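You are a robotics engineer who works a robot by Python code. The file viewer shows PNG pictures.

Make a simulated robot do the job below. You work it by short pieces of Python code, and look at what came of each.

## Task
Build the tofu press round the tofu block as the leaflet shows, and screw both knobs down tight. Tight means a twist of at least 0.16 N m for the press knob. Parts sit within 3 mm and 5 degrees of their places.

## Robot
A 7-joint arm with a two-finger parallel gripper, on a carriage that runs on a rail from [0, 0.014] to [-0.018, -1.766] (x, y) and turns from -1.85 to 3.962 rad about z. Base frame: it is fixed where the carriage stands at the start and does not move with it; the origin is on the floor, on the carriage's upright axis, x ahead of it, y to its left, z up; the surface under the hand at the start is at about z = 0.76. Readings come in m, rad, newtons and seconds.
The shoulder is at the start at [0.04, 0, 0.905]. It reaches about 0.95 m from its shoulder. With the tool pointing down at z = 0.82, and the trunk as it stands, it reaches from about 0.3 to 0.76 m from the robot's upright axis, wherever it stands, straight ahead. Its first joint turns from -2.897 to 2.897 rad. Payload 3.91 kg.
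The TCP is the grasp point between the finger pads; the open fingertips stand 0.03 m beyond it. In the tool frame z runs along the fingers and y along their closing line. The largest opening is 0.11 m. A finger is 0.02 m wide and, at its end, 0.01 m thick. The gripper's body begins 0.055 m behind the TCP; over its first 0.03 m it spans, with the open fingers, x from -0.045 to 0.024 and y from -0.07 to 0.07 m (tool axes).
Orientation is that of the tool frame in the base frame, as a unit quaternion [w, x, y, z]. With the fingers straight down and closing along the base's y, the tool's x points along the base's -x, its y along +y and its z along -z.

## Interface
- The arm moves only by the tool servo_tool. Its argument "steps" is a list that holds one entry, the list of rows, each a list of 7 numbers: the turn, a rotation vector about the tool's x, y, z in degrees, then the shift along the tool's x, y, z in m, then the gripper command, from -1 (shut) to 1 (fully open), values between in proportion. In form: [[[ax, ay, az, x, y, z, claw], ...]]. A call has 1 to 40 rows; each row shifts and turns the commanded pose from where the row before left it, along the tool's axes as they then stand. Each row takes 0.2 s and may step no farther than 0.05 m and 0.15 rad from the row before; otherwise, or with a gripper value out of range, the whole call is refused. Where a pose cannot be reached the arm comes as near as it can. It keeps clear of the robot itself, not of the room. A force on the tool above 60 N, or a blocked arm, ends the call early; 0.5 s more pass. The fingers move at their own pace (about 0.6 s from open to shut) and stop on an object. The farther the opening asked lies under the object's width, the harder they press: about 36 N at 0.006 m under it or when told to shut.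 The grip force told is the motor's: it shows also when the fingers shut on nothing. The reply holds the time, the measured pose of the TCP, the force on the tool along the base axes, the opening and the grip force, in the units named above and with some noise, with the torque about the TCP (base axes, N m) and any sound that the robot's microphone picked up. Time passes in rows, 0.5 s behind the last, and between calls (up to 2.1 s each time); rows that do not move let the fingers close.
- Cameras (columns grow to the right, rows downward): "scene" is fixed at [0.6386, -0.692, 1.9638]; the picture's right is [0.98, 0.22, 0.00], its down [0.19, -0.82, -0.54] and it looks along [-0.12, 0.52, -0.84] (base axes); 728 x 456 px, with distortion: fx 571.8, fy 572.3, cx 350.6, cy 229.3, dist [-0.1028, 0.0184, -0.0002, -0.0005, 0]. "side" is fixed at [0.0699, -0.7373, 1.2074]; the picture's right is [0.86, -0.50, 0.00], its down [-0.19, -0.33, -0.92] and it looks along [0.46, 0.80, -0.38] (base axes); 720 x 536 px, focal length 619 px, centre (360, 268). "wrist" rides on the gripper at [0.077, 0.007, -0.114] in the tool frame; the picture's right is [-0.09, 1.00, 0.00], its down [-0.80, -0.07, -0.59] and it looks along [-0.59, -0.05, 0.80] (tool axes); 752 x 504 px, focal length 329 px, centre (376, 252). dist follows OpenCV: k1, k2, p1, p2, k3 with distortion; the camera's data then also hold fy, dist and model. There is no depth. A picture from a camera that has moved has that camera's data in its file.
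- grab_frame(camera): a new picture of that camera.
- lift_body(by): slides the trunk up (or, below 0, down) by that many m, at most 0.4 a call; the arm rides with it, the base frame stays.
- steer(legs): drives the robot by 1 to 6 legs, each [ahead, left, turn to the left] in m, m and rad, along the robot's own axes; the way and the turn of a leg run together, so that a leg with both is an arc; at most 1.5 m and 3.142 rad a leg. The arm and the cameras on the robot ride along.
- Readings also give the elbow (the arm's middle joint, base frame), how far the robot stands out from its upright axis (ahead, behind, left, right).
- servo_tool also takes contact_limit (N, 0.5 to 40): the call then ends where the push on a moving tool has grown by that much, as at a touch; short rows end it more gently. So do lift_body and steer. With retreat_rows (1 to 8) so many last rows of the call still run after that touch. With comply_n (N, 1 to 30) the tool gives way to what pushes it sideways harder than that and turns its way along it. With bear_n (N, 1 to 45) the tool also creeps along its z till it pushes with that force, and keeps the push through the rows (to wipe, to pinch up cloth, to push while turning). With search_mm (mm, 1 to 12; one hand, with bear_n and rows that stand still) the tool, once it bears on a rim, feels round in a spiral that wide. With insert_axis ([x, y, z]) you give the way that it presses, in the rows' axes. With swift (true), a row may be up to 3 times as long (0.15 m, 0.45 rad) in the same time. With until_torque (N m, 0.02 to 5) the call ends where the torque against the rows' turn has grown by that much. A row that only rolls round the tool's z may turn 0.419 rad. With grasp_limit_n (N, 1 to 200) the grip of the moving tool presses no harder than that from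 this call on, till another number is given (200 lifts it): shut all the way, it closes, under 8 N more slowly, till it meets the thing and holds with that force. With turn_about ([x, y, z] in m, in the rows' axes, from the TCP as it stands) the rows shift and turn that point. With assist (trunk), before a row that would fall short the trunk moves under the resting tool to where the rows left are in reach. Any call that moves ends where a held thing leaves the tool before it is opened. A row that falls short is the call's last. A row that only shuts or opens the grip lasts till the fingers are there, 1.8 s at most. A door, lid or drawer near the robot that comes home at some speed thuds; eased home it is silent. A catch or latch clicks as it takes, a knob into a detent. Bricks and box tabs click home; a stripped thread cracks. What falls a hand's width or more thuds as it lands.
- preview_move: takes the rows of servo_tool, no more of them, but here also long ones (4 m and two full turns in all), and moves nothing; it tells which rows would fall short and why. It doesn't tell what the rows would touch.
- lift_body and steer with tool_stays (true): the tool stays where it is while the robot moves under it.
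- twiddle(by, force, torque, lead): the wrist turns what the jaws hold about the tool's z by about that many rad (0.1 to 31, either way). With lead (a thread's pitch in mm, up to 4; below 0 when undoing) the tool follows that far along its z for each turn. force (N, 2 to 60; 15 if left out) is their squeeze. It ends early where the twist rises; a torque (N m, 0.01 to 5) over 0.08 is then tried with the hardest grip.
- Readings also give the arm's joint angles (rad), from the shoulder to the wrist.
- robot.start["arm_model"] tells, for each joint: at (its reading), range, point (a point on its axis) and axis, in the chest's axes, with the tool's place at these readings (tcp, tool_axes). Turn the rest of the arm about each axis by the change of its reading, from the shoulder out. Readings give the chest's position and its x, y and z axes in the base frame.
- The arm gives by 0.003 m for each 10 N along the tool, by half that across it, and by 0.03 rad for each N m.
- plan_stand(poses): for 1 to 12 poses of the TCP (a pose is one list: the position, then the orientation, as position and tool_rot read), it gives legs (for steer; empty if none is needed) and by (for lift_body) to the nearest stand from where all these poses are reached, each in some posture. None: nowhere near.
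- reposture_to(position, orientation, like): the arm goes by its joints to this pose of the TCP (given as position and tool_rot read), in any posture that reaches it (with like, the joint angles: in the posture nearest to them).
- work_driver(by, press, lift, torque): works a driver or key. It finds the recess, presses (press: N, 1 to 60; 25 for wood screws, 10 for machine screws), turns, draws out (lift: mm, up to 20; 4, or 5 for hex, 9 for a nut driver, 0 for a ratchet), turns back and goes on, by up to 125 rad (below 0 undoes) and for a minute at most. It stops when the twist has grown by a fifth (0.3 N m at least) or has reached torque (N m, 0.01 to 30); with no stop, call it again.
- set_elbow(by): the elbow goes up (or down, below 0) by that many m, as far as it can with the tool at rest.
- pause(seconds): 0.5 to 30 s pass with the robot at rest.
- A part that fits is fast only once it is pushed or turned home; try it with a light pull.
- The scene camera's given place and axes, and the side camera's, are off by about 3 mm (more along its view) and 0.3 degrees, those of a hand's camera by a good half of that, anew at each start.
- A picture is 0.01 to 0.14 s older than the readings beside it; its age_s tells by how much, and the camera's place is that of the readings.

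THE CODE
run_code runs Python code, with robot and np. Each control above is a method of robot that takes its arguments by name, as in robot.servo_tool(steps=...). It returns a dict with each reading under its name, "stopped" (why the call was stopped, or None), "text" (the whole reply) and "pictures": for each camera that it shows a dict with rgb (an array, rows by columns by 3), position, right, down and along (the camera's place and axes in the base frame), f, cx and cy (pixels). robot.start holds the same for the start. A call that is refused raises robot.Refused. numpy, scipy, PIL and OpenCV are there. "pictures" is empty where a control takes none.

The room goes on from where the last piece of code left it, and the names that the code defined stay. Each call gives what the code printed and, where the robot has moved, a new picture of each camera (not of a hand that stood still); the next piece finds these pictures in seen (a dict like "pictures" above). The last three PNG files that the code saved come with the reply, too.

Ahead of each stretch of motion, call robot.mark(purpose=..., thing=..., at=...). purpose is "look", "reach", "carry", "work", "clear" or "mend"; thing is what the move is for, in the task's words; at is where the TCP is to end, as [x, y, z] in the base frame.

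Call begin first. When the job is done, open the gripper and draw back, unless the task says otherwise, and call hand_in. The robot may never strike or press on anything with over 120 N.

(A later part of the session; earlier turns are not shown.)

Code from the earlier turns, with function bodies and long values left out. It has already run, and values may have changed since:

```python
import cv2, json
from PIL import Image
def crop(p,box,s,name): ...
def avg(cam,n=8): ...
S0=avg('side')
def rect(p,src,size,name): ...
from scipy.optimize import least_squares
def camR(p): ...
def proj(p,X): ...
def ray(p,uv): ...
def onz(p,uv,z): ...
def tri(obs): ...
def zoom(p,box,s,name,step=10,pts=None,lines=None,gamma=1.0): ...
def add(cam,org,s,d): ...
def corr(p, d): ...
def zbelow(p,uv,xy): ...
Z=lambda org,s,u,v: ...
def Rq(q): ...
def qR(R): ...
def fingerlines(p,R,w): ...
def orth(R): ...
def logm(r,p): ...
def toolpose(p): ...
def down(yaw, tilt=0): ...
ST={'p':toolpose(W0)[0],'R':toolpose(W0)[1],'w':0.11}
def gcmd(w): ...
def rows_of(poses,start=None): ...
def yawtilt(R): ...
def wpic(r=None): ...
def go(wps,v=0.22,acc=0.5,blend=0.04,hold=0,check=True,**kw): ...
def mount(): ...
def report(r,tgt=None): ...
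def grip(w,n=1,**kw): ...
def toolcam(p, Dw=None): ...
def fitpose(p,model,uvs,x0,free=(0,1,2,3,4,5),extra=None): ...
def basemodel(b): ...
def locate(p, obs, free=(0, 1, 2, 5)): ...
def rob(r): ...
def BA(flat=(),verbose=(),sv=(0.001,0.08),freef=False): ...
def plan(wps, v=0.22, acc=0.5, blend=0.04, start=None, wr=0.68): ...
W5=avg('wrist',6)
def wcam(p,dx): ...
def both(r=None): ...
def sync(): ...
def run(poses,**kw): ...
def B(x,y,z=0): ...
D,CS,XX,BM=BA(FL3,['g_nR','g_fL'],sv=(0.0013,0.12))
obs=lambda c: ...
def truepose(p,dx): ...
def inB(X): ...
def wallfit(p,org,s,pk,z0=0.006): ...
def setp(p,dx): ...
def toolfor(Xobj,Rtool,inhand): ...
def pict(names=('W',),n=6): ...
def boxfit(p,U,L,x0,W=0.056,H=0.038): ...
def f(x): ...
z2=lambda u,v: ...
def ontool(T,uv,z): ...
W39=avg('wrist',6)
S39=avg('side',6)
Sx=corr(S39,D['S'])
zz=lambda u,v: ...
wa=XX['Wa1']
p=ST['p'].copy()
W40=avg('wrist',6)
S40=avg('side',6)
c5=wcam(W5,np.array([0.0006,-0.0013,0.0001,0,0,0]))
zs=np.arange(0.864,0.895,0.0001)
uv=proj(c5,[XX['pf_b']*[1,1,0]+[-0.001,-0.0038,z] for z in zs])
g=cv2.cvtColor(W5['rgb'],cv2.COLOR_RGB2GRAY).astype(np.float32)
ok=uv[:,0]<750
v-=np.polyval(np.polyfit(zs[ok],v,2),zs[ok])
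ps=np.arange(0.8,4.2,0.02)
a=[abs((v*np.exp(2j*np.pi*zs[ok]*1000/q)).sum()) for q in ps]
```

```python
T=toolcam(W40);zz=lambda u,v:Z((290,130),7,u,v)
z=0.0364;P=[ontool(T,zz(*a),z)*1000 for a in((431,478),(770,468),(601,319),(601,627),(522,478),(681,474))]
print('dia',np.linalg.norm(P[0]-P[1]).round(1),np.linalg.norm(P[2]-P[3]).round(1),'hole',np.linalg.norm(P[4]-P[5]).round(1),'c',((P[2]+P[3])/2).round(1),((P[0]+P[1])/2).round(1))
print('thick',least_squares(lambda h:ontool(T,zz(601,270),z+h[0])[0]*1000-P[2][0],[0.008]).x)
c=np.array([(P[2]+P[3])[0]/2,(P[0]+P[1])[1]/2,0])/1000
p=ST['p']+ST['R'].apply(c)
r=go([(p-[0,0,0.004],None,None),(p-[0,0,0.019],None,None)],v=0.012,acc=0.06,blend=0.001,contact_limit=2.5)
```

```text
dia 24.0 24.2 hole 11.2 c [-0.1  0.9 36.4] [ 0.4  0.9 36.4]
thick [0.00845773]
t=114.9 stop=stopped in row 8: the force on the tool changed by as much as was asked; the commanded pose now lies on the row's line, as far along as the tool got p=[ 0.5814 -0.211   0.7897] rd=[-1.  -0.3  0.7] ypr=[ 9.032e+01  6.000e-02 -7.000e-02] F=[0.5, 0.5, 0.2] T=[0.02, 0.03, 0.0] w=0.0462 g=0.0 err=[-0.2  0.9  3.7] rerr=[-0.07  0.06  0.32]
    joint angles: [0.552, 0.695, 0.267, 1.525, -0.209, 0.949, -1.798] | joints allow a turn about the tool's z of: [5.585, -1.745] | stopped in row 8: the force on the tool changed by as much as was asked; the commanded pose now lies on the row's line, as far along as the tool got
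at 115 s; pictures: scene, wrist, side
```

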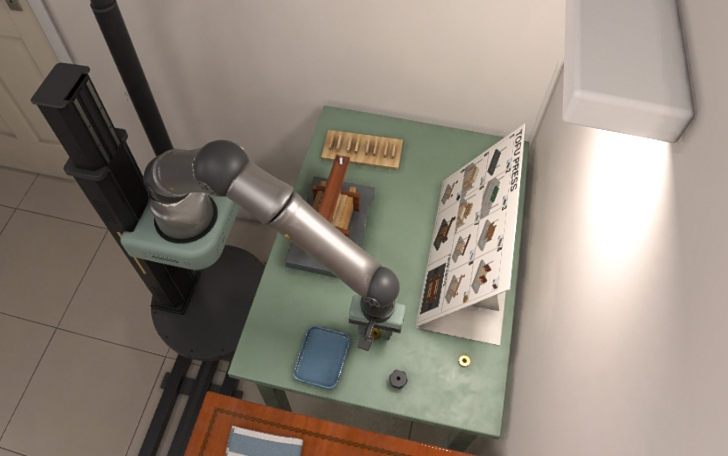

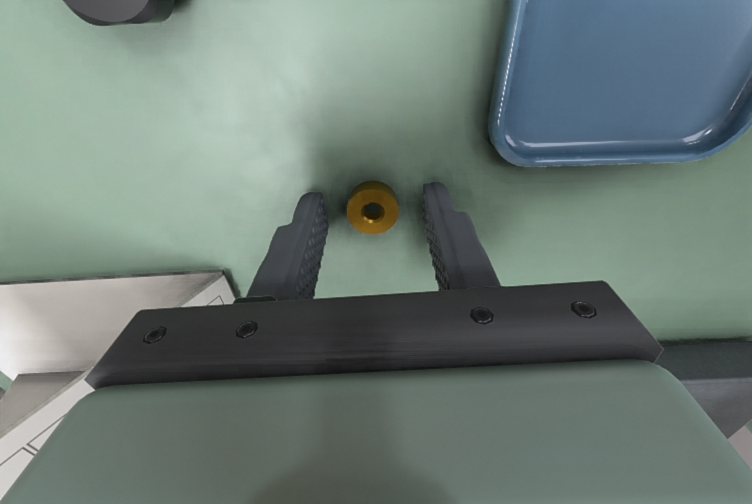

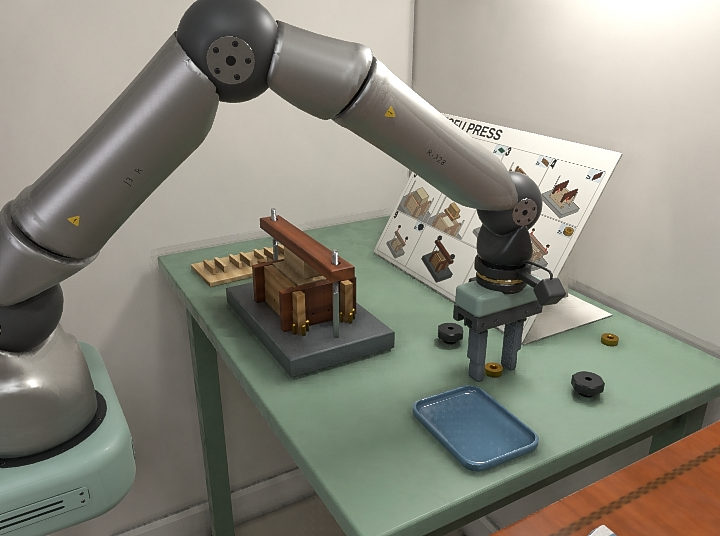

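```python
r=grip(0.0)
W41=avg('wrist',6)
robot.mark(purpose='carry',thing='first washer',at=[float(v) for v in B(0,0.1048,0.14)])
r=go([(ST['p']+[0,0,0.025],None,None)],v=0.05,acc=0.12,hold=1)
W42=avg('wrist',6)
a=np.hstack([W41['rgb'][160:260,320:430],W42['rgb'][160:260,320:430]]);Image.fromarray(cv2.resize(a,None,fx=7,fy=7,interpolation=cv2.INTER_CUBIC)).save('a.png')
```

```text
t=115.4 stop=None p=[ 0.5814 -0.211   0.7897] rd=[-1.  -0.2  0.7] ypr=[ 9.032e+01  6.000e-02 -7.000e-02] F=[0.1, 0.0, -0.1] T=[0.01, 0.02, -0.01] w=0.0212 g=35.6 err=[ 0.5  0.1 -0.4] rerr=[0. 0. 0.]
    mean force: [-0.19, -0.09, -0.15] | joint angles: [0.552, 0.695, 0.267, 1.525, -0.209, 0.949, -1.798] | joints allow a turn about the tool's z of: [5.585, -1.745]
t=116.7 stop=None p=[ 0.581  -0.2099  0.8166] rd=[ 1.1 -0.2 -1.3] ypr=[ 9.024e+01  6.000e-02 -0.000e+00] F=[-0.5, -0.6, -0.2] T=[0.01, 0.01, -0.01] w=0.0212 g=35.6 err=[0.1 1.3 1.5] rerr=[ 0.07 -0.   -0.07]
    joint angles: [0.555, 0.661, 0.276, 1.506, -0.199, 1.0, -1.803] | joints allow a turn about the tool's z of: [5.585, -1.745]
at 117 s; pictures: scene, wrist, side, a.png
```

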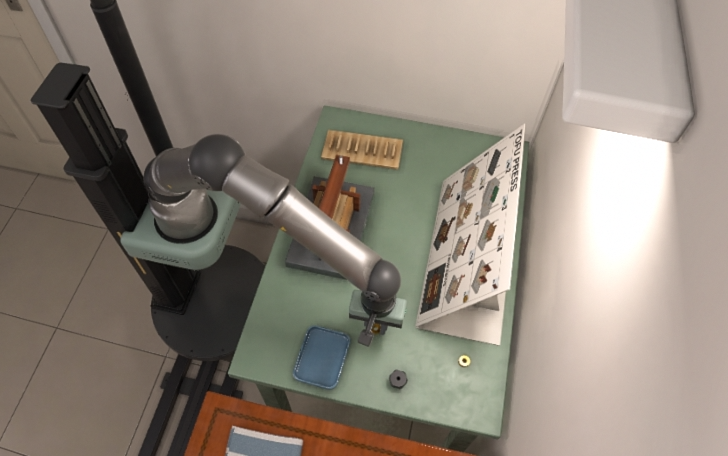

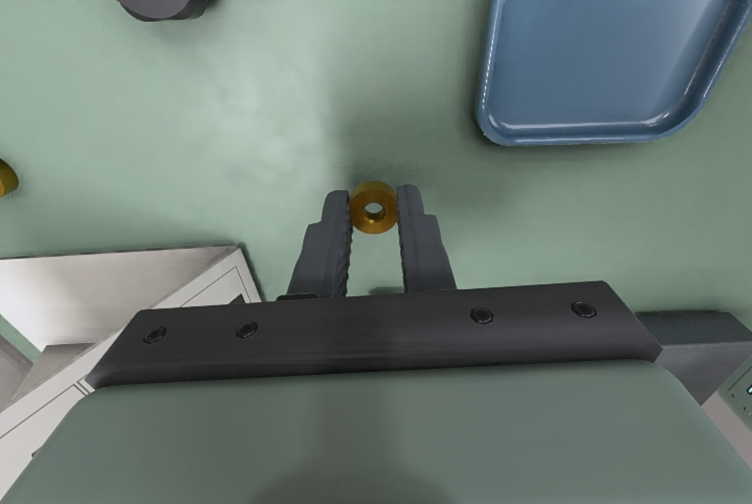

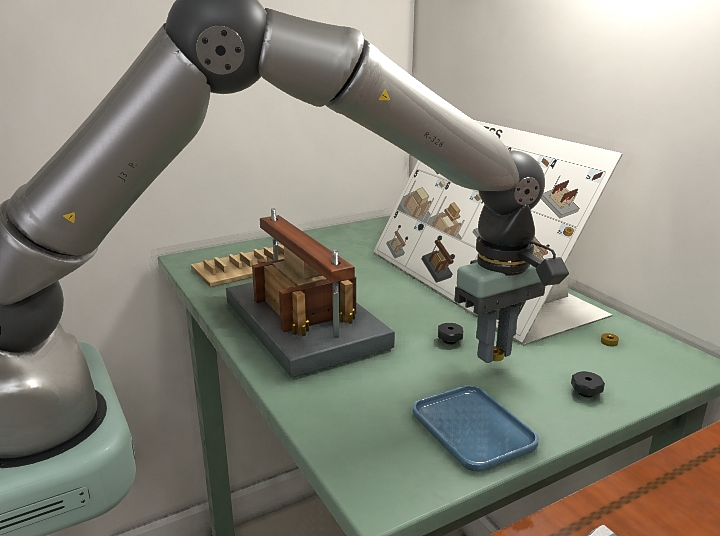

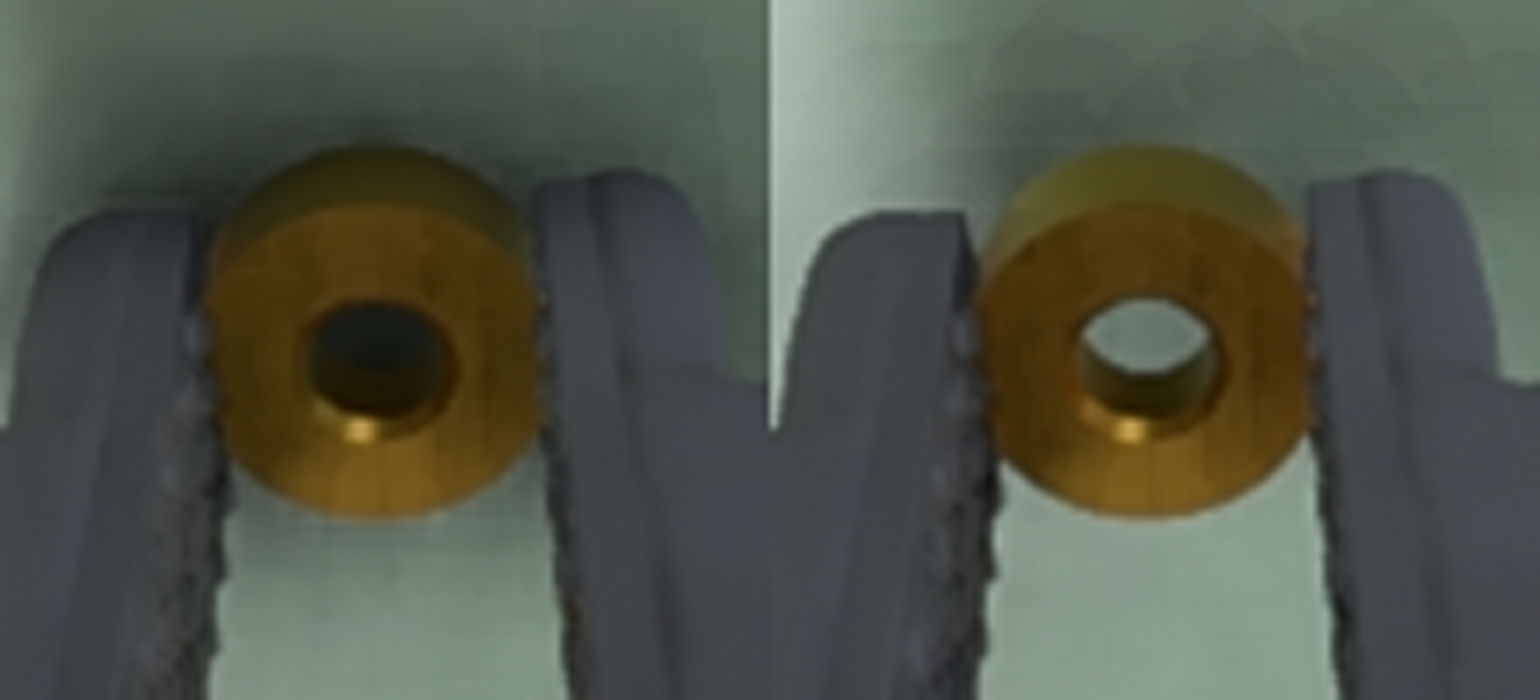

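```python
T=toolcam(W42);wh=ontool(T,np.array([320+379/7,160+370/7]),0.0218);print('washer in tool',wh*1000)
t=B(0,0.1048)
r=go([([0.56,-0.16,0.93],None,None),([0.47,0.08,0.99],None,None),([t[0],t[1],0.992],down(90),None),([t[0],t[1],0.981],None,None)],v=0.17,acc=0.2,blend=0.03,hold=2)
W43=avg('wrist',6)
zoom(corr(W43,D['W']),(270,20,480,260),5,'a.png',gamma=0.8,pts=[XX[k] for k in XX if k[:2] in('g_','pn','pf')])
```

```text
washer in tool [ 0.2051403   0.12368424 21.8       ]
t=121.0 stop=None p=[0.4231 0.1405 0.981 ] rd=[ 0.3  0.4 -0.1] ypr=[8.988e+01 3.000e-02 2.100e-01] F=[-0.4, 1.0, 0.3] T=[0.0, 0.02, -0.01] w=0.0212 g=36.2 err=[-0.2  1.9 -0. ] rerr=[ 0.21  0.03 -0.12]
    mean force: [0.06, -0.06, -0.19] | joint angles: [0.157, 0.065, 0.531, 1.89, -0.031, 1.194, -1.183] | joints allow a turn about the tool's z of: [4.189, -1.745]
at 121 s; pictures: scene, wrist, side, a.png
```

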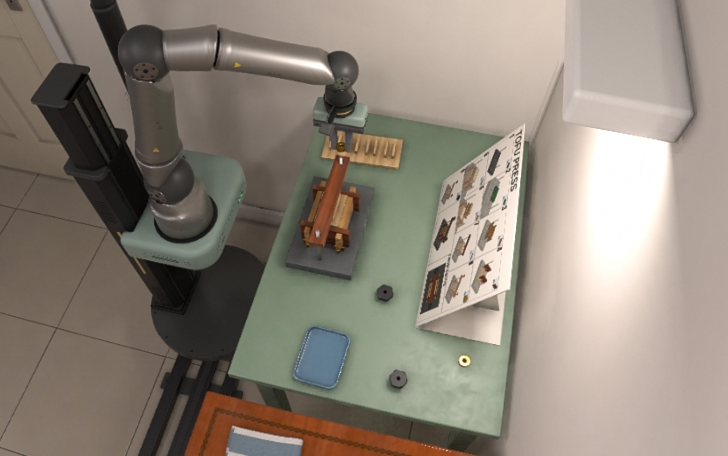

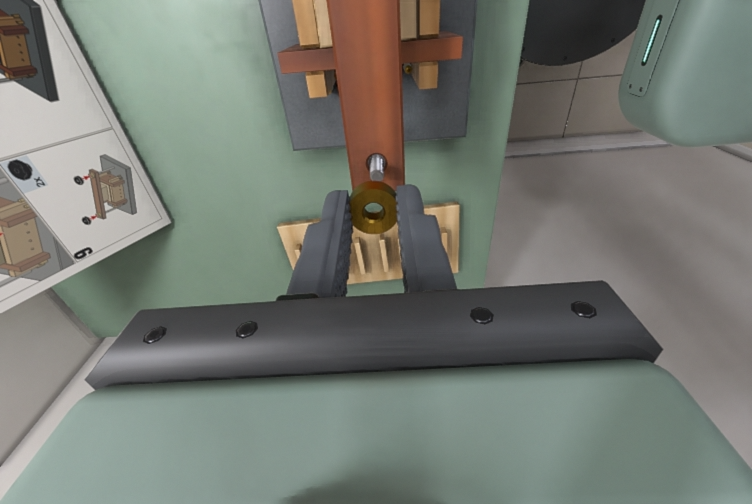

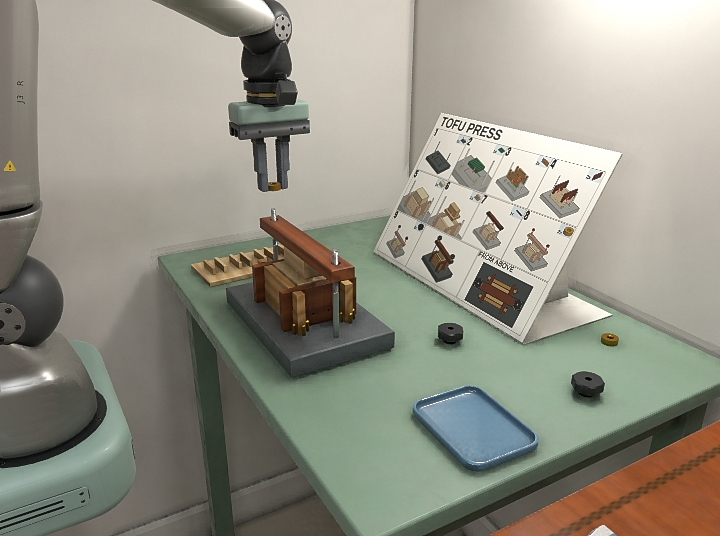

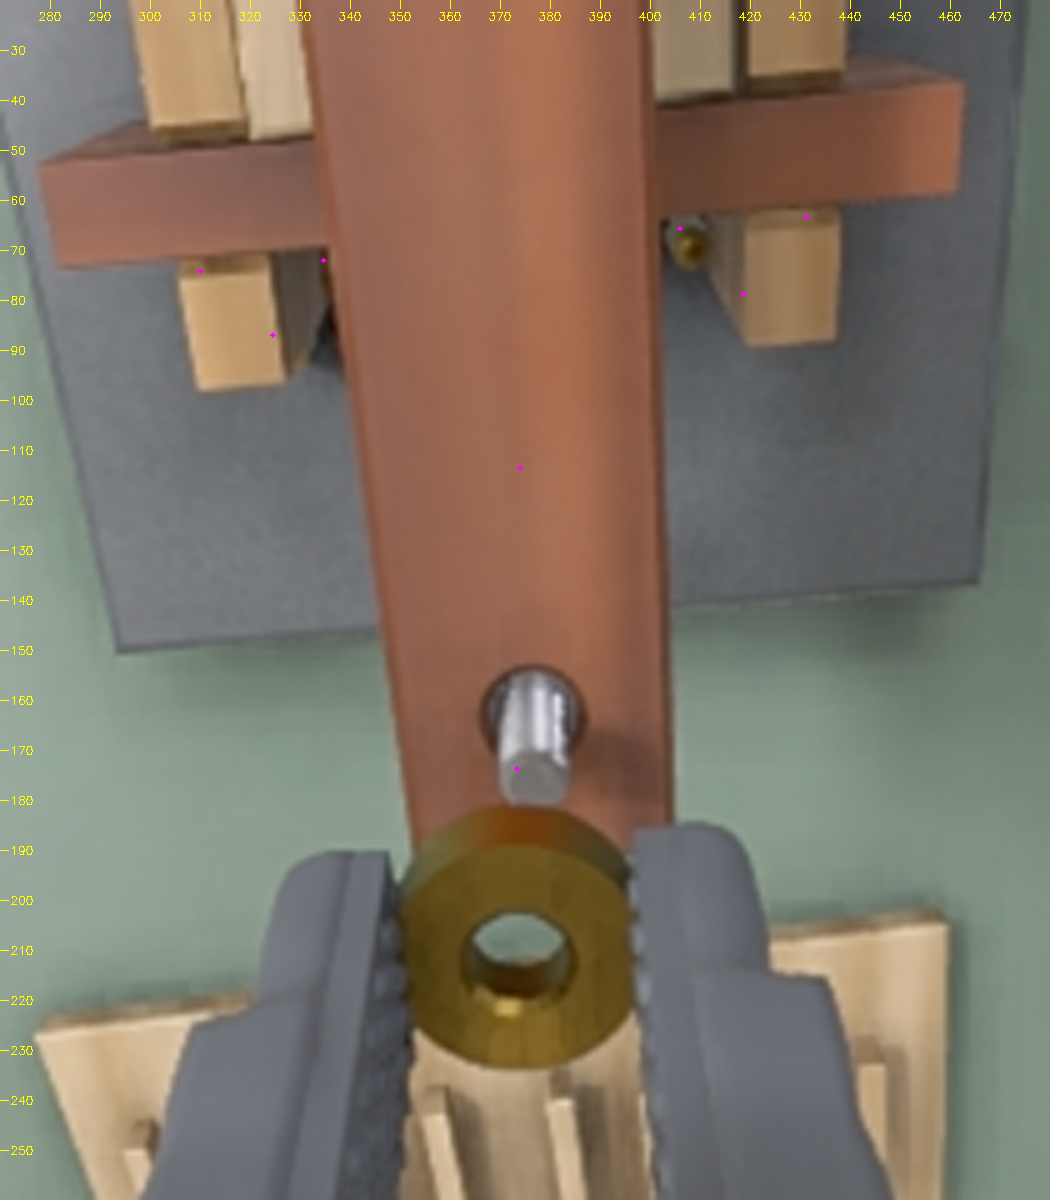

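```python
zz=lambda u,v:Z((270,20),5,u,v)
dx=locate(W43,[('pf_t',zz(536,780)),('pf_t',zz(536,780)),('g_fLi',zz(692,247))]+[(B(x,y,0.059),zz(*uv)) for (x,y),uv in(((.0575,.047),(38,163)),((.0575,.0589),(58,269)),((-.0575,.0468),(964,81)),((-.0574,.0588),(958,191)),((.043,.0749),(197,392)),((.031,.0749),(285,383)),((-.0307,.0749),(747,347)),((-.0426,.0749),(836,340)))])
tp,tR=truepose(W43,dx);print('post in tool',ontool(T,zz(536,780),tp[2]-0.9192)*1000,(inB(tp+tR.apply(wh))*1000).round(1))
setp(W43,dx);ihw=np.array([wh[0],0,0.030]);Rt=down(90)
r=go([(toolfor(B(0,0.1048,0.1276+0.0025),Rt,ihw),Rt,None)],v=0.04,acc=0.08,hold=1)
W44=avg('wrist',6);S44=avg('side',6)
zoom(corr(W44,D['W']),(250,20,500,260),5,'a.png',gamma=0.8,pts=[XX[k] for k in XX if k[:2] in('pn','pf')])
zoom(S44,(250,185,300,235),14,'b.png',gamma=0.8)
```

```text
locate d= [ 1.9 -1.6 -0.3] [-0.29  0.11  0.13] rms 0.48 -> [0.425  0.1388 0.9807] [ 9.0e+01  1.3e-01 -8.0e-02]
post in tool [ 0.74987977  1.72281771 61.51414011] [  1.5 104.8 167.3]
t=122.8 stop=None p=[0.424  0.1387 0.9525] rd=[ 0.6  0.5 -0.6] ypr=[8.982e+01 6.000e-02 1.500e-01] F=[-0.3, 0.3, 0.7] T=[-0.02, 0.0, 0.02] w=0.0212 g=35.9 err=[ 0.7 -0.1  0.8] rerr=[ 0.15  0.06 -0.18]
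    joint angles: [0.15, 0.094, 0.527, 1.946, -0.049, 1.115, -1.171] | joints allow a turn about the tool's z of: [4.189, -2.793]
at 123 s; pictures: scene, wrist, side, a.png, b.png
```

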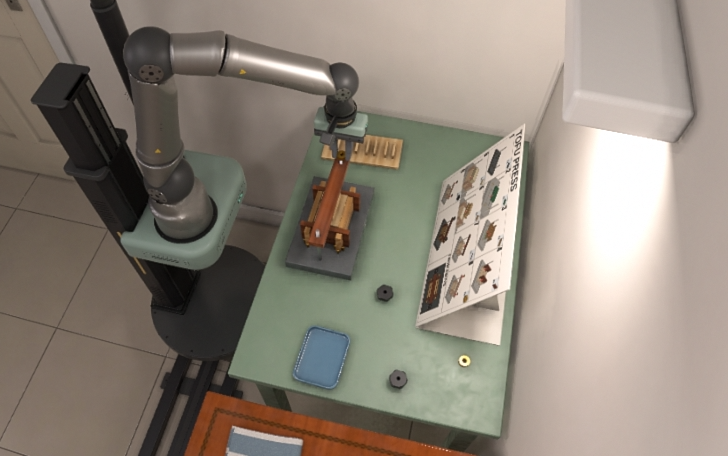

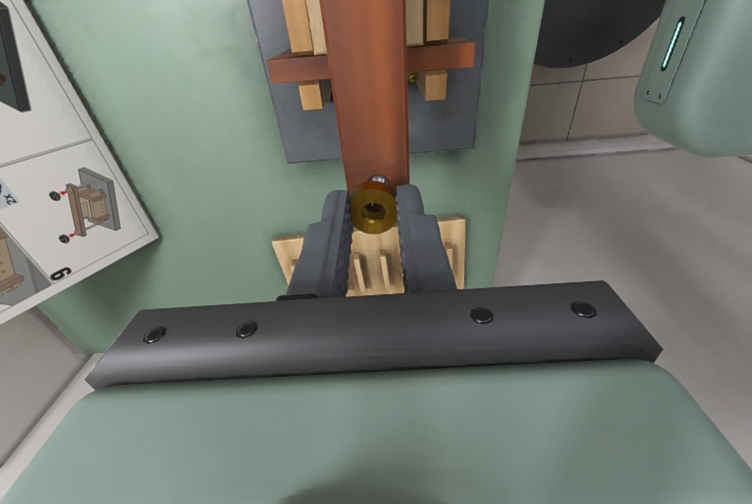

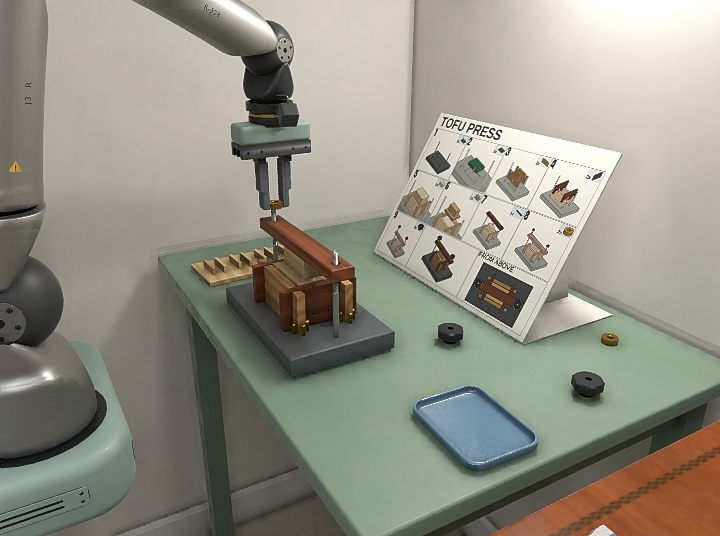

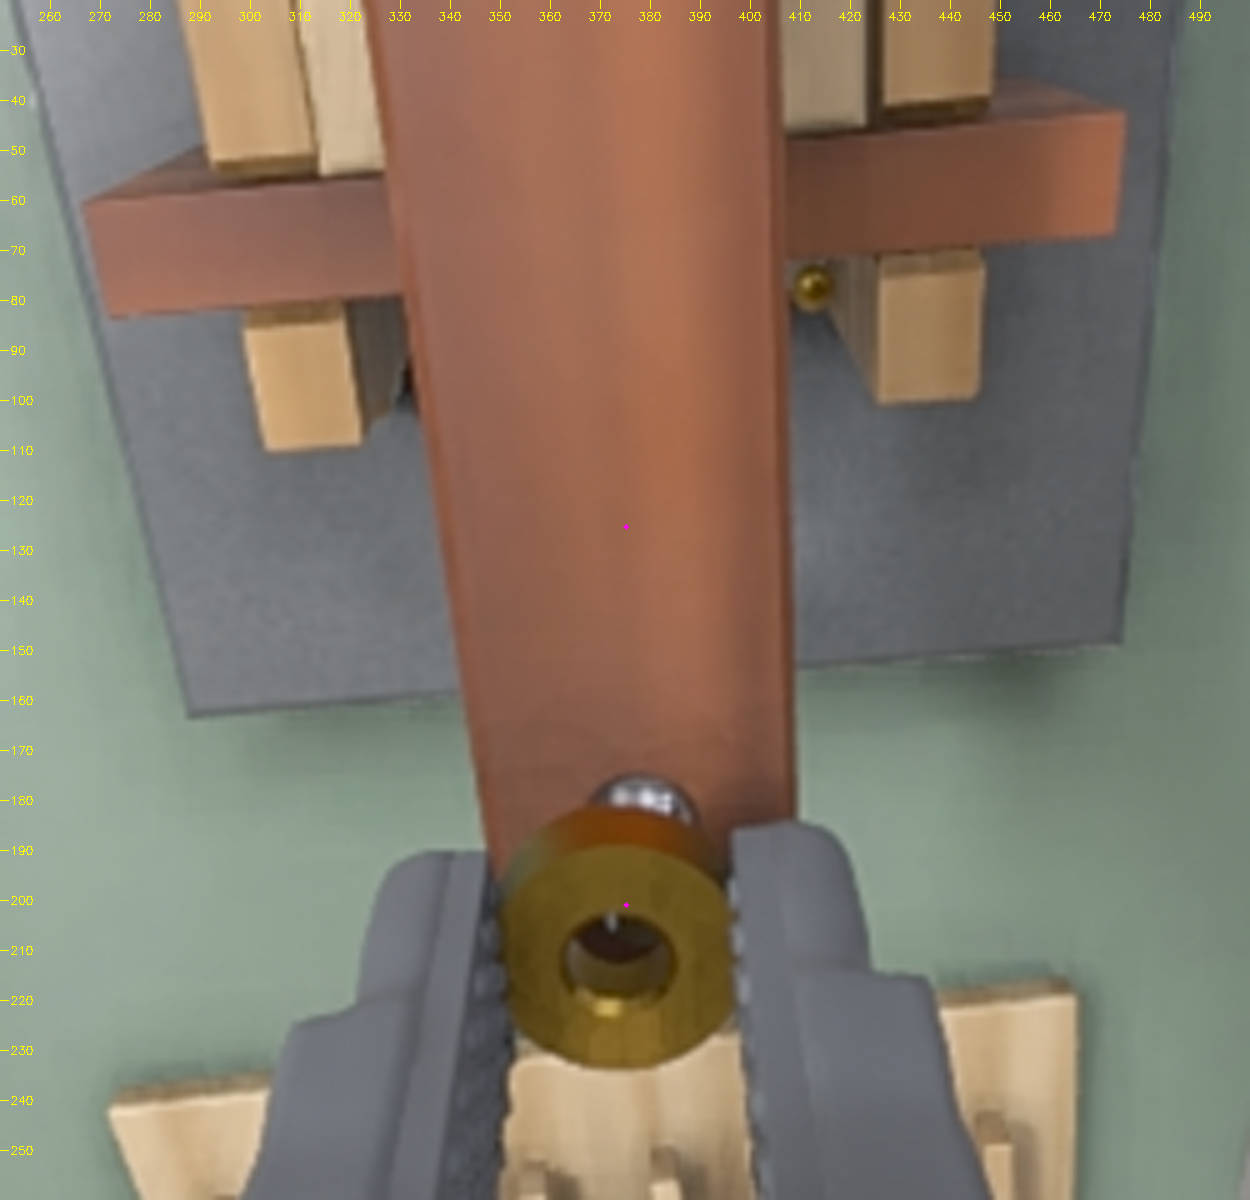

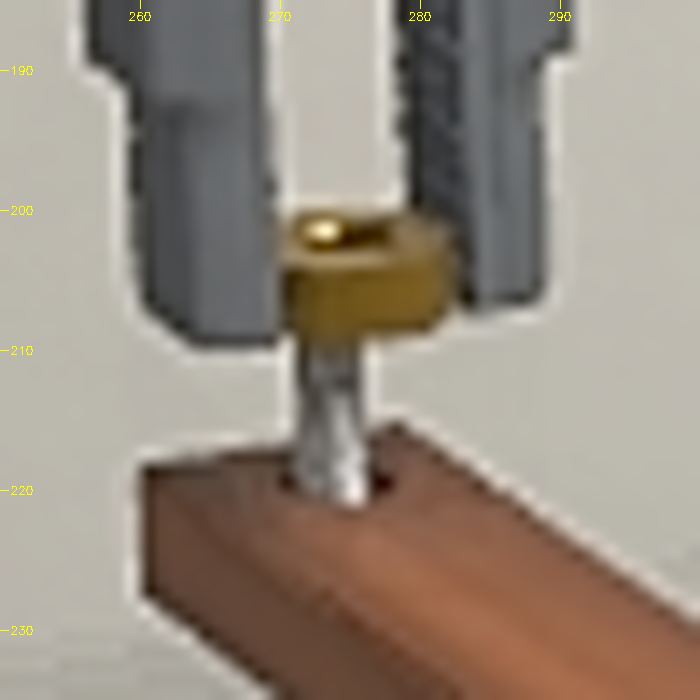

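```python
zz=lambda u,v:Z((250,20),5,u,v)
dx=locate(W44,[('g_fLi',zz(815,287))]+[(B(x,y,0.059),zz(*uv)) for (x,y),uv in(((.0575,.047),(83,203)),((.0575,.0589),(109,319)),((-.0575,.0468),(1126,111)),((-.0574,.0588),(1115,234)),((.043,.0749),(266,451)),((.031,.0749),(361,444)),((-.0307,.0749),(876,405)),((-.0426,.0749),(979,398)))])
tp,tR=truepose(W44,dx);print((inB(tp+tR.apply(ihw))*1000).round(1),'hole front edge in tool',ontool(T,zz(641,773),tp[2]-0.901)*1000, 'before',ontool(T,Z((270,20),5,534,665),0.9807-0.901)*1000)
setp(W44,dx)
Rt=ST['R']
r=go([(toolfor(B(0.0002,0.1048,0.1276+0.0015),Rt,ihw),Rt,None),(toolfor(B(0.0002,0.1048,0.106),Rt,ihw),None,None)],v=0.012,acc=0.04,blend=0.0003,contact_limit=4)
W45=avg('wrist',6);S45=avg('side',6)
zoom(W45,(310,140,440,260),6,'a.png',gamma=0.8)
zoom(S45,(250,185,300,235),12,'b.png',gamma=0.8)
```

```text
locate d= [ 1.1 -1.3 -1.2] [-0.02 -0.05  0.25] rms 0.42 -> [0.4251 0.1373 0.9512] [90.07  0.    0.13]
[  1.8 103.4 129.6] hole front edge in tool [ 6.36745305  2.68797524 50.24185553] before [ 7.18583089  2.10953918 79.7       ]
t=125.6 stop=None p=[0.4208 0.1408 0.9303] rd=[ 0.6 -0.1 -0.1] ypr=[8.99e+01 1.00e-02 1.80e-01] F=[-0.5, -0.5, -0.7] T=[0.01, 0.02, -0.04] w=0.0212 g=35.6 err=[-2.7  2.1  2.7] rerr=[ 0.05  0.   -0.17]
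    joint angles: [0.14, 0.112, 0.529, 1.991, -0.061, 1.052, -1.152] | joints allow a turn about the tool's z of: [4.189, -1.92]
at 126 s; pictures: scene, wrist, side, a.png, b.png
```

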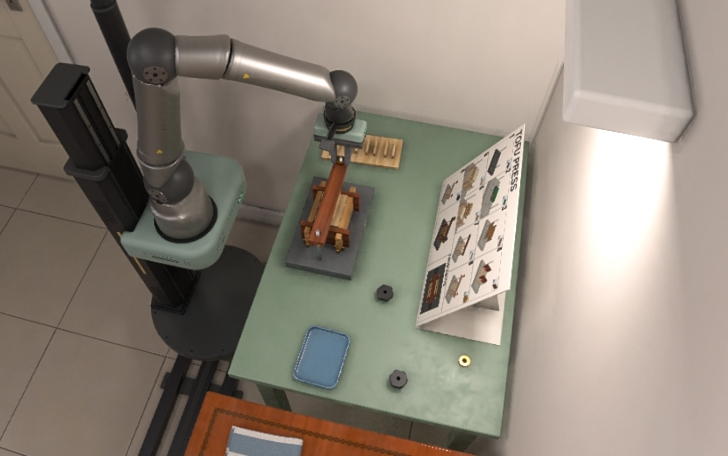

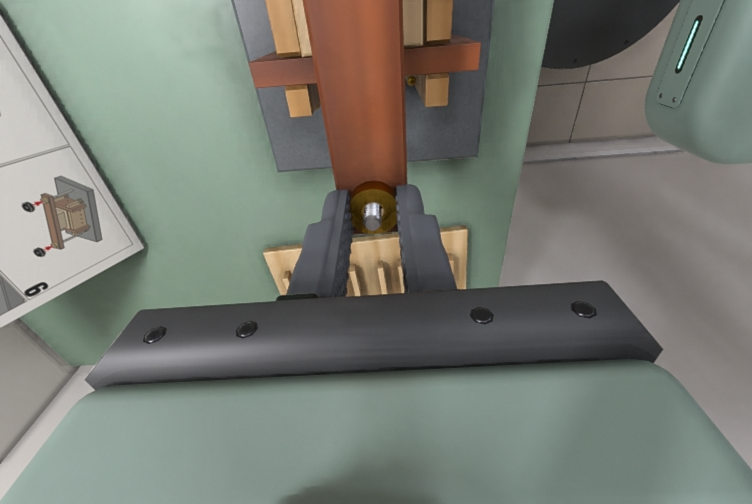

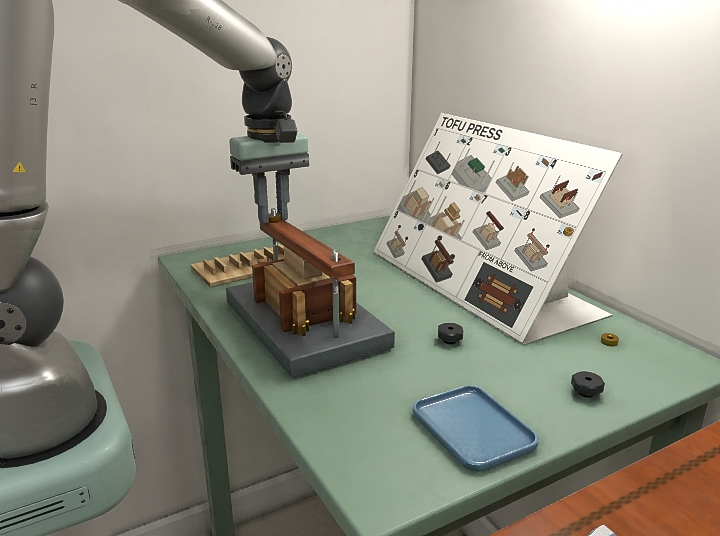

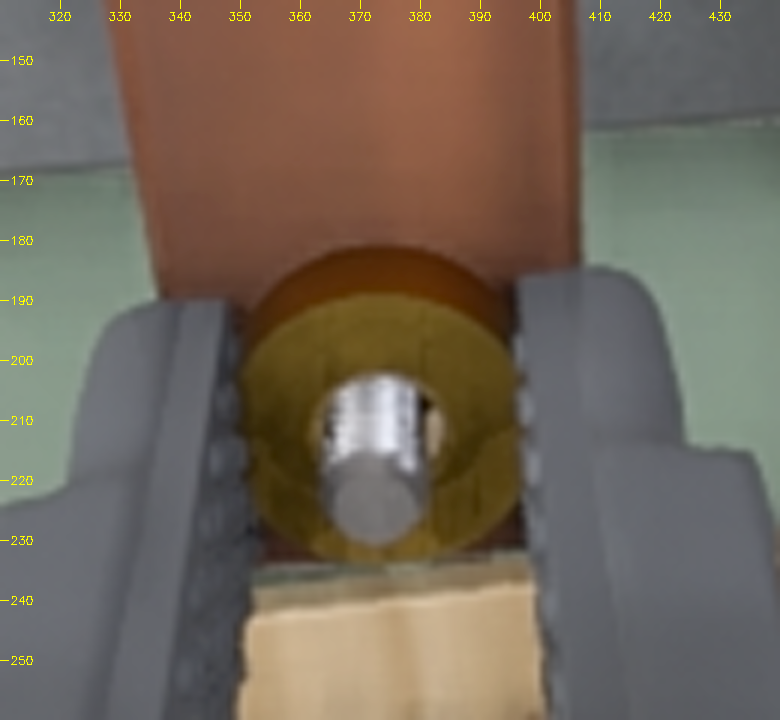

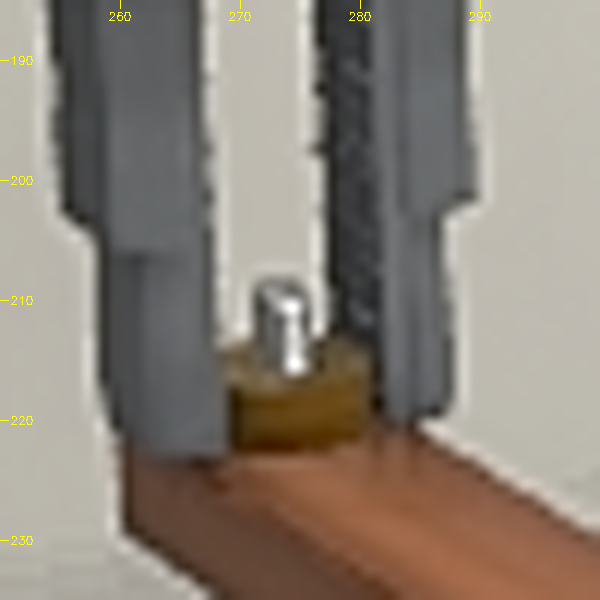

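```python
robot.mark(purpose='clear',thing='first washer',at=[0.422,0.139,0.975])
sync()
r=grip(0.044)
Sx,Cx=CS['S'],CS['C']
wb=tri([(Sx,Z((425,310),7,1297,188)),(Cx,Z((240,270),6,1347,543))]);print('washer2',wb)
for n,a,b in(('leaf near bottom',(523.6,344),(416,327)),('leaf near top',(622,153),(510,289))): print(n,tri([(Sx,np.array(a)),(Cx,np.array(b))]))
for z in(0.70,0.76): print('orange corner',onz(Cx,(207,394),z).round(3),'chest front',onz(Cx,(247,178),z).round(3),onz(Cx,(203,266),z).round(3))
wb=np.array([wb[0][0],wb[0][1],0.7682])
for al,t_ in((55,17),(55,15),(50,14)):
    Rw2=down(al,t_);pg=wb-[0,0,0.0082]-Rw2.apply([0.0055,0,0.03])
    pn=B(0,-0.1048,0.13)-Rw2.apply([0.0055,0,0.03])
    print(al,t_,pg.round(4),robot.plan_stand(poses=[[*map(float,pg),*qR(Rw2)],[*map(float,pg+[-0.005,-0.007,0.03]),*qR(Rw2)],[*map(float,pn),*qR(Rw2)]])['text'])
S46=avg('side',4);zoom(S46,(245,190,375,320),6,'b.png',gamma=0.8)
```

```text
t=126.1 stop=None p=[0.4207 0.1408 0.9302] rd=[ 0.6 -0.2 -0. ] ypr=[8.99e+01 1.00e-02 1.70e-01] F=[0.2, -0.1, -0.2] T=[0.0, 0.02, -0.06] w=0.0445 g=0.0 err=[-0.4  0.1 -0. ] rerr=[-0.01  0.   -0.  ]
    mean force: [0.3, 0.23, 0.11] | joint angles: [0.14, 0.112, 0.529, 1.991, -0.061, 1.052, -1.152] | joints allow a turn about the tool's z of: [4.189, -1.92]
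washer2 (array([ 0.785 , -0.2348,  0.7682]), array([-0.1, -0.1,  0.1,  0.3]))
leaf near bottom (array([ 0.6693, -0.1784,  0.762 ]), array([-0.4, -0.2,  0.2,  0.7]))
leaf near top (array([ 0.8193, -0.1785,  1.0234]), array([-0.1, -0. ,  0. ,  0.1]))
orange corner [ 0.241 -0.413  0.7  ] chest front [0.14  0.183 0.7  ] [ 0.119 -0.107  0.7  ]
orange corner [ 0.26  -0.427  0.76 ] chest front [0.164 0.142 0.76 ] [ 0.143 -0.134  0.76 ]
55 17 [ 0.783  -0.2377  0.7903] legs: None
by: None
55 15 [ 0.7836 -0.2368  0.7904] legs: None
by: None
50 14 [ 0.7838 -0.2363  0.7904] legs: None
by: None
at 126 s; pictures: scene, wrist, side, b.png
```

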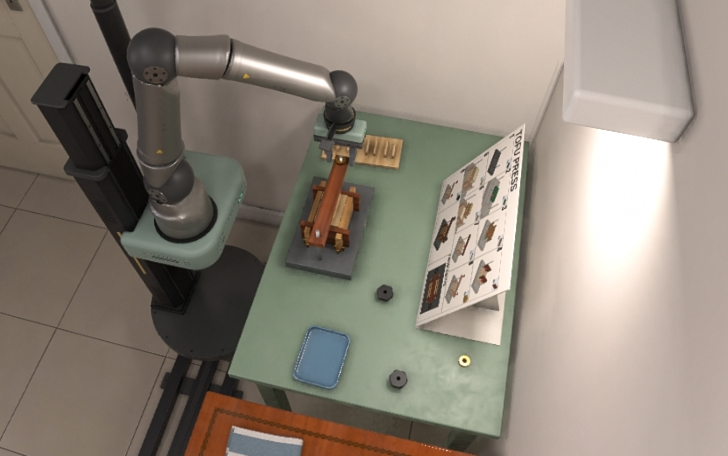

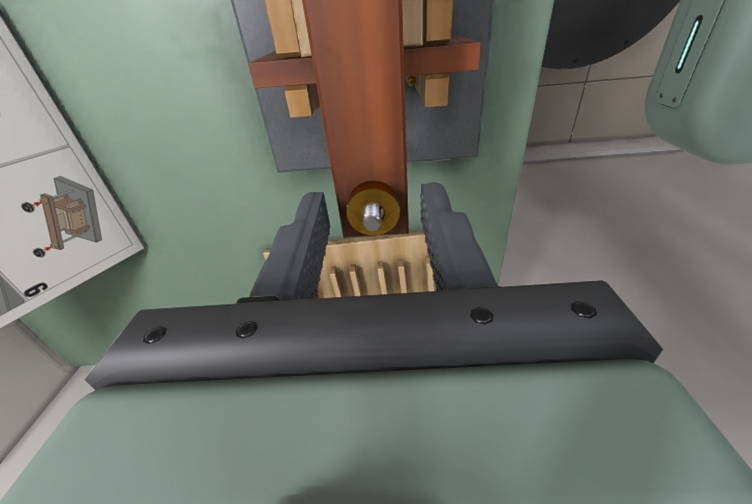

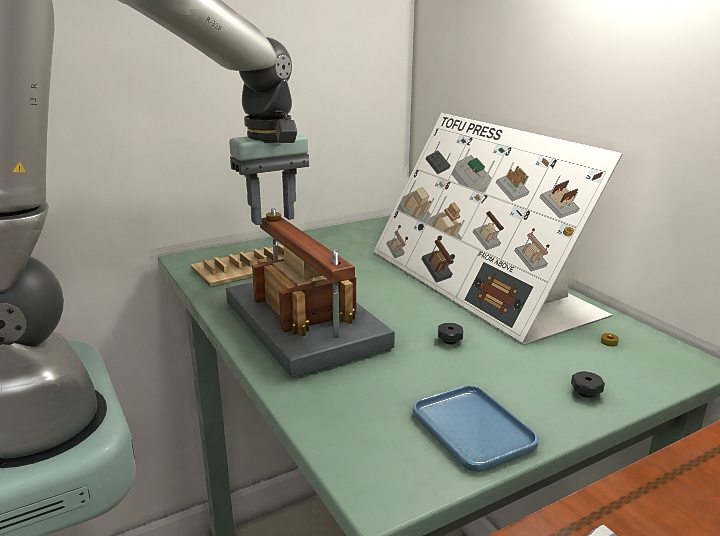

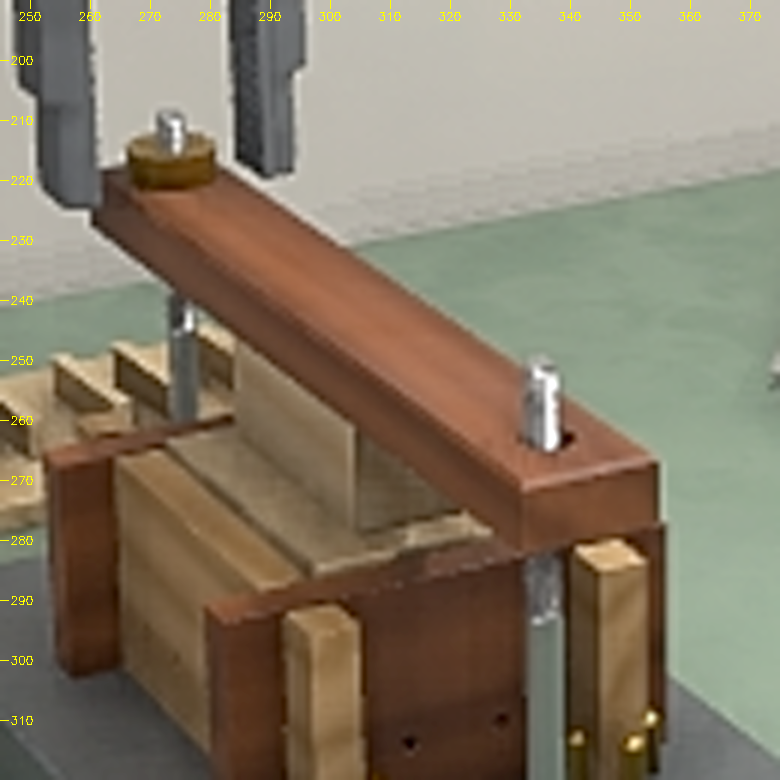

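```python
def prev(wps):
    poses=[(np.array(p,float),R,0.044) for p,R in wps]
    return robot.preview_move(steps=[rows_of(poses)])['text']
for al,t_ in((55,17),(55,20),(50,22),(45,25),(40,30),(0,15),(0,25)):
    Rw2=down(al,t_);pg=wb-[0,0,0.0082]-Rw2.apply([0.0055,0,0.03])
    wr=pg-Rw2.apply([0,0,0.205]);sh=np.array([0.003,-wr[1]-0.0,0])
    print(al,t_,'wrist',wr.round(3),'| stand:',robot.plan_stand(poses=[[*map(float,pg),*qR(Rw2)]])['text'].replace('\n',' '))
    print('    as if driven:',prev([([0.6,0.05,1.0],Rw2),(pg+sh,Rw2)]).replace('\n',' ')[:260])
    print('    from here:',prev([([0.6,-0.25,1.0],Rw2),(pg,Rw2)]).replace('\n',' ')[:260])
```

```text
55 17 wrist [ 0.749 -0.287  0.986] | stand: legs: None by: None
    as if driven: every row is in reach
    from here: would fall short: row 2 (row 2: the arm is stretched; short by 0.048 m and 0.0 rad; no clear posture reaches the last pose from here; it does with the tool turned by [-0.279, -0.401, -0.157] rad about the base axes; with assist the robot looks for a place from
55 20 wrist [ 0.742 -0.296  0.983] | stand: legs: [[-0.0029, -0.2885, 0.0]] by: 0.1
    as if driven: every row is in reach
    from here: would fall short: row 2 (row 2: the arm is stretched; short by 0.042 m and 0.0 rad; no clear posture reaches the last pose from here; it does with the tool turned by [-0.279, -0.401, -0.175] rad about the base axes; with assist the robot looks for a place from
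50 22 wrist [ 0.732 -0.298  0.98 ] | stand: legs: [[-0.0023, -0.2296, 0.0]] by: 0.0
    as if driven: every row is in reach
    from here: would fall short: row 2 (row 2: the arm is stretched; short by 0.024 m and 0.0 rad; no clear posture reaches the last pose from here; it does with the tool turned by [-0.314, -0.367, -0.192] rad about the base axes; with assist the robot looks for a place from
45 25 wrist [ 0.718 -0.302  0.975] | stand: legs: [[-0.0023, -0.2296, 0.0]] by: 0.0
    as if driven: every row is in reach
    from here: would fall short: row 2 (row 2: the arm is stretched; short by 0.005 m and 0.0 rad; the last pose is in reach with the trunk moved by 0.05 m; with assist the robot looks for a place from which the rows are in reach)
40 30 wrist [ 0.699 -0.307  0.966] | stand: legs: [[-0.0023, -0.2296, 0.0]] by: 0.0
    as if driven: every row is in reach
    from here: every row is in reach
0 15 wrist [ 0.729 -0.235  0.988] | stand: legs: [[-0.0015, -0.15, 0.0]] by: 0.0
    as if driven: every row is in reach
    from here: every row is in reach
0 25 wrist [ 0.691 -0.235  0.975] | stand: legs: [[-0.0015, -0.15, 0.0]] by: 0.0
    as if driven: every row is in reach
    from here: every row is in reach
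at 126 s; pictures: scene, wrist, side
```

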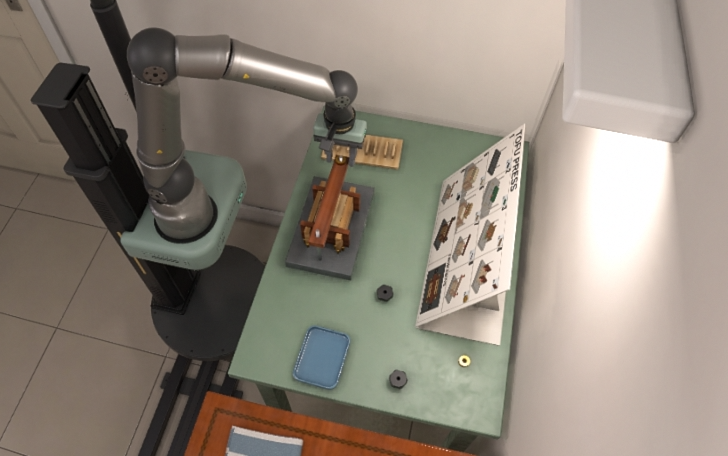

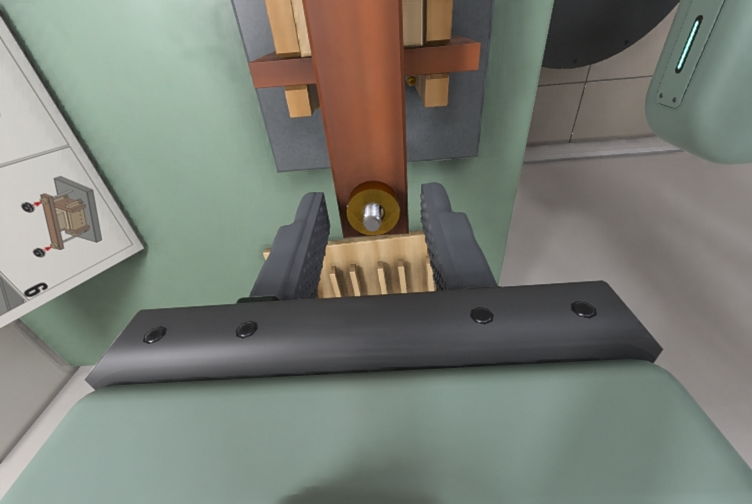

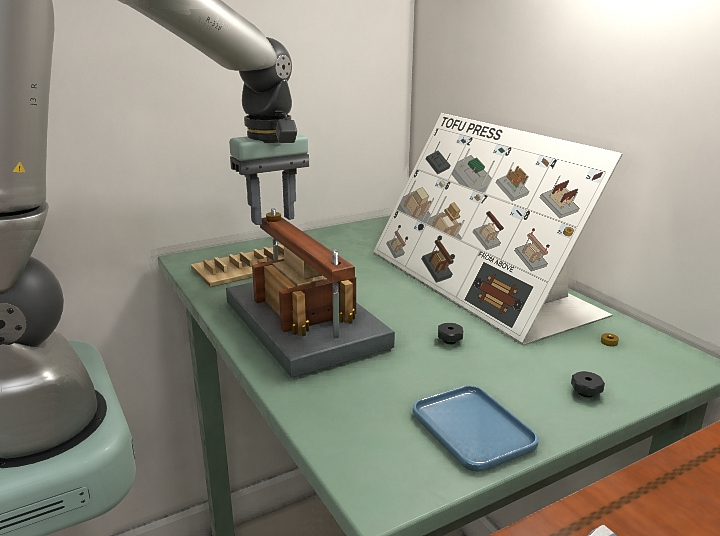

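```python
r=go([(ST['p']+[0,0,0.06],None,None)],v=0.15,acc=0.3)
Rw2=down(54,18);ih2=np.array([0.0052,0,0.03]);pg=wb-[0,0,0.0082]+[0,0,0.0048*np.sin(np.radians(18))]-Rw2.apply(ih2);print(pg)
robot.mark(purpose='reach',thing='second washer',at=[float(v) for v in pg])
r=robot.steer(legs=[[-0.0029,-0.285,0.0]]);report(r);print(r['text'])
sync()
```

```text
t=127.4 stop=None p=[0.4217 0.1405 0.9909] rd=[ 0.3  0.8 -0.7] ypr=[8.983e+01 3.000e-02 1.900e-01] F=[0.7, -0.3, 0.2] T=[0.0, 0.02, 0.02] w=0.0445 g=0.2 err=[ 0.6 -0.3  0.6] rerr=[ 0.01  0.03 -0.08]
    joint angles: [0.148, 0.052, 0.52, 1.876, -0.024, 1.216, -1.187] | joints allow a turn about the tool's z of: [4.189, -1.745]
[ 0.78245782 -0.23829901  0.79162187]
t=129.6 stop=None p=[ 0.4178 -0.1556  0.9913] rd=[ 0.1 -0.4 -2.4] ypr=[8.996e+01 4.000e-02 1.700e-01] F=[0.2, 0.7, -0.6] T=[0.01, 0.01, 0.01] w=0.0445 g=0.0
    joint angles: [0.148, 0.054, 0.522, 1.876, -0.026, 1.216, -1.187]
clock: 129.6
position: [0.4179, -0.156, 0.9889]
tool_rot: [0.001, -0.706, 0.708, 0.002]
contact_force: [0.2, 0.7, -0.6]
ft_torque: [0.01, 0.01, 0.01]
gripper_width: 0.0445
grasp_force: 0.0
joint angles: [0.148, 0.054, 0.522, 1.876, -0.026, 1.216, -1.187]
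elbow: [0.09, -0.2872, 1.281]
trunk travel left (down, up): [-0.351, 0.239]
robot x, y, heading: [-0.0018, -0.3006, 0.006]
stands out: [0.478, 0.209, 0.523, 1.68]
chest position: [-0.003, -0.2976, 0.907]
chest axes: [[1.0, 0.0015, -0.0001], [-0.0015, 1.0, 0.0001], [0.0001, -0.0001, 1.0]]
at 130 s; pictures: scene, wrist, side
```

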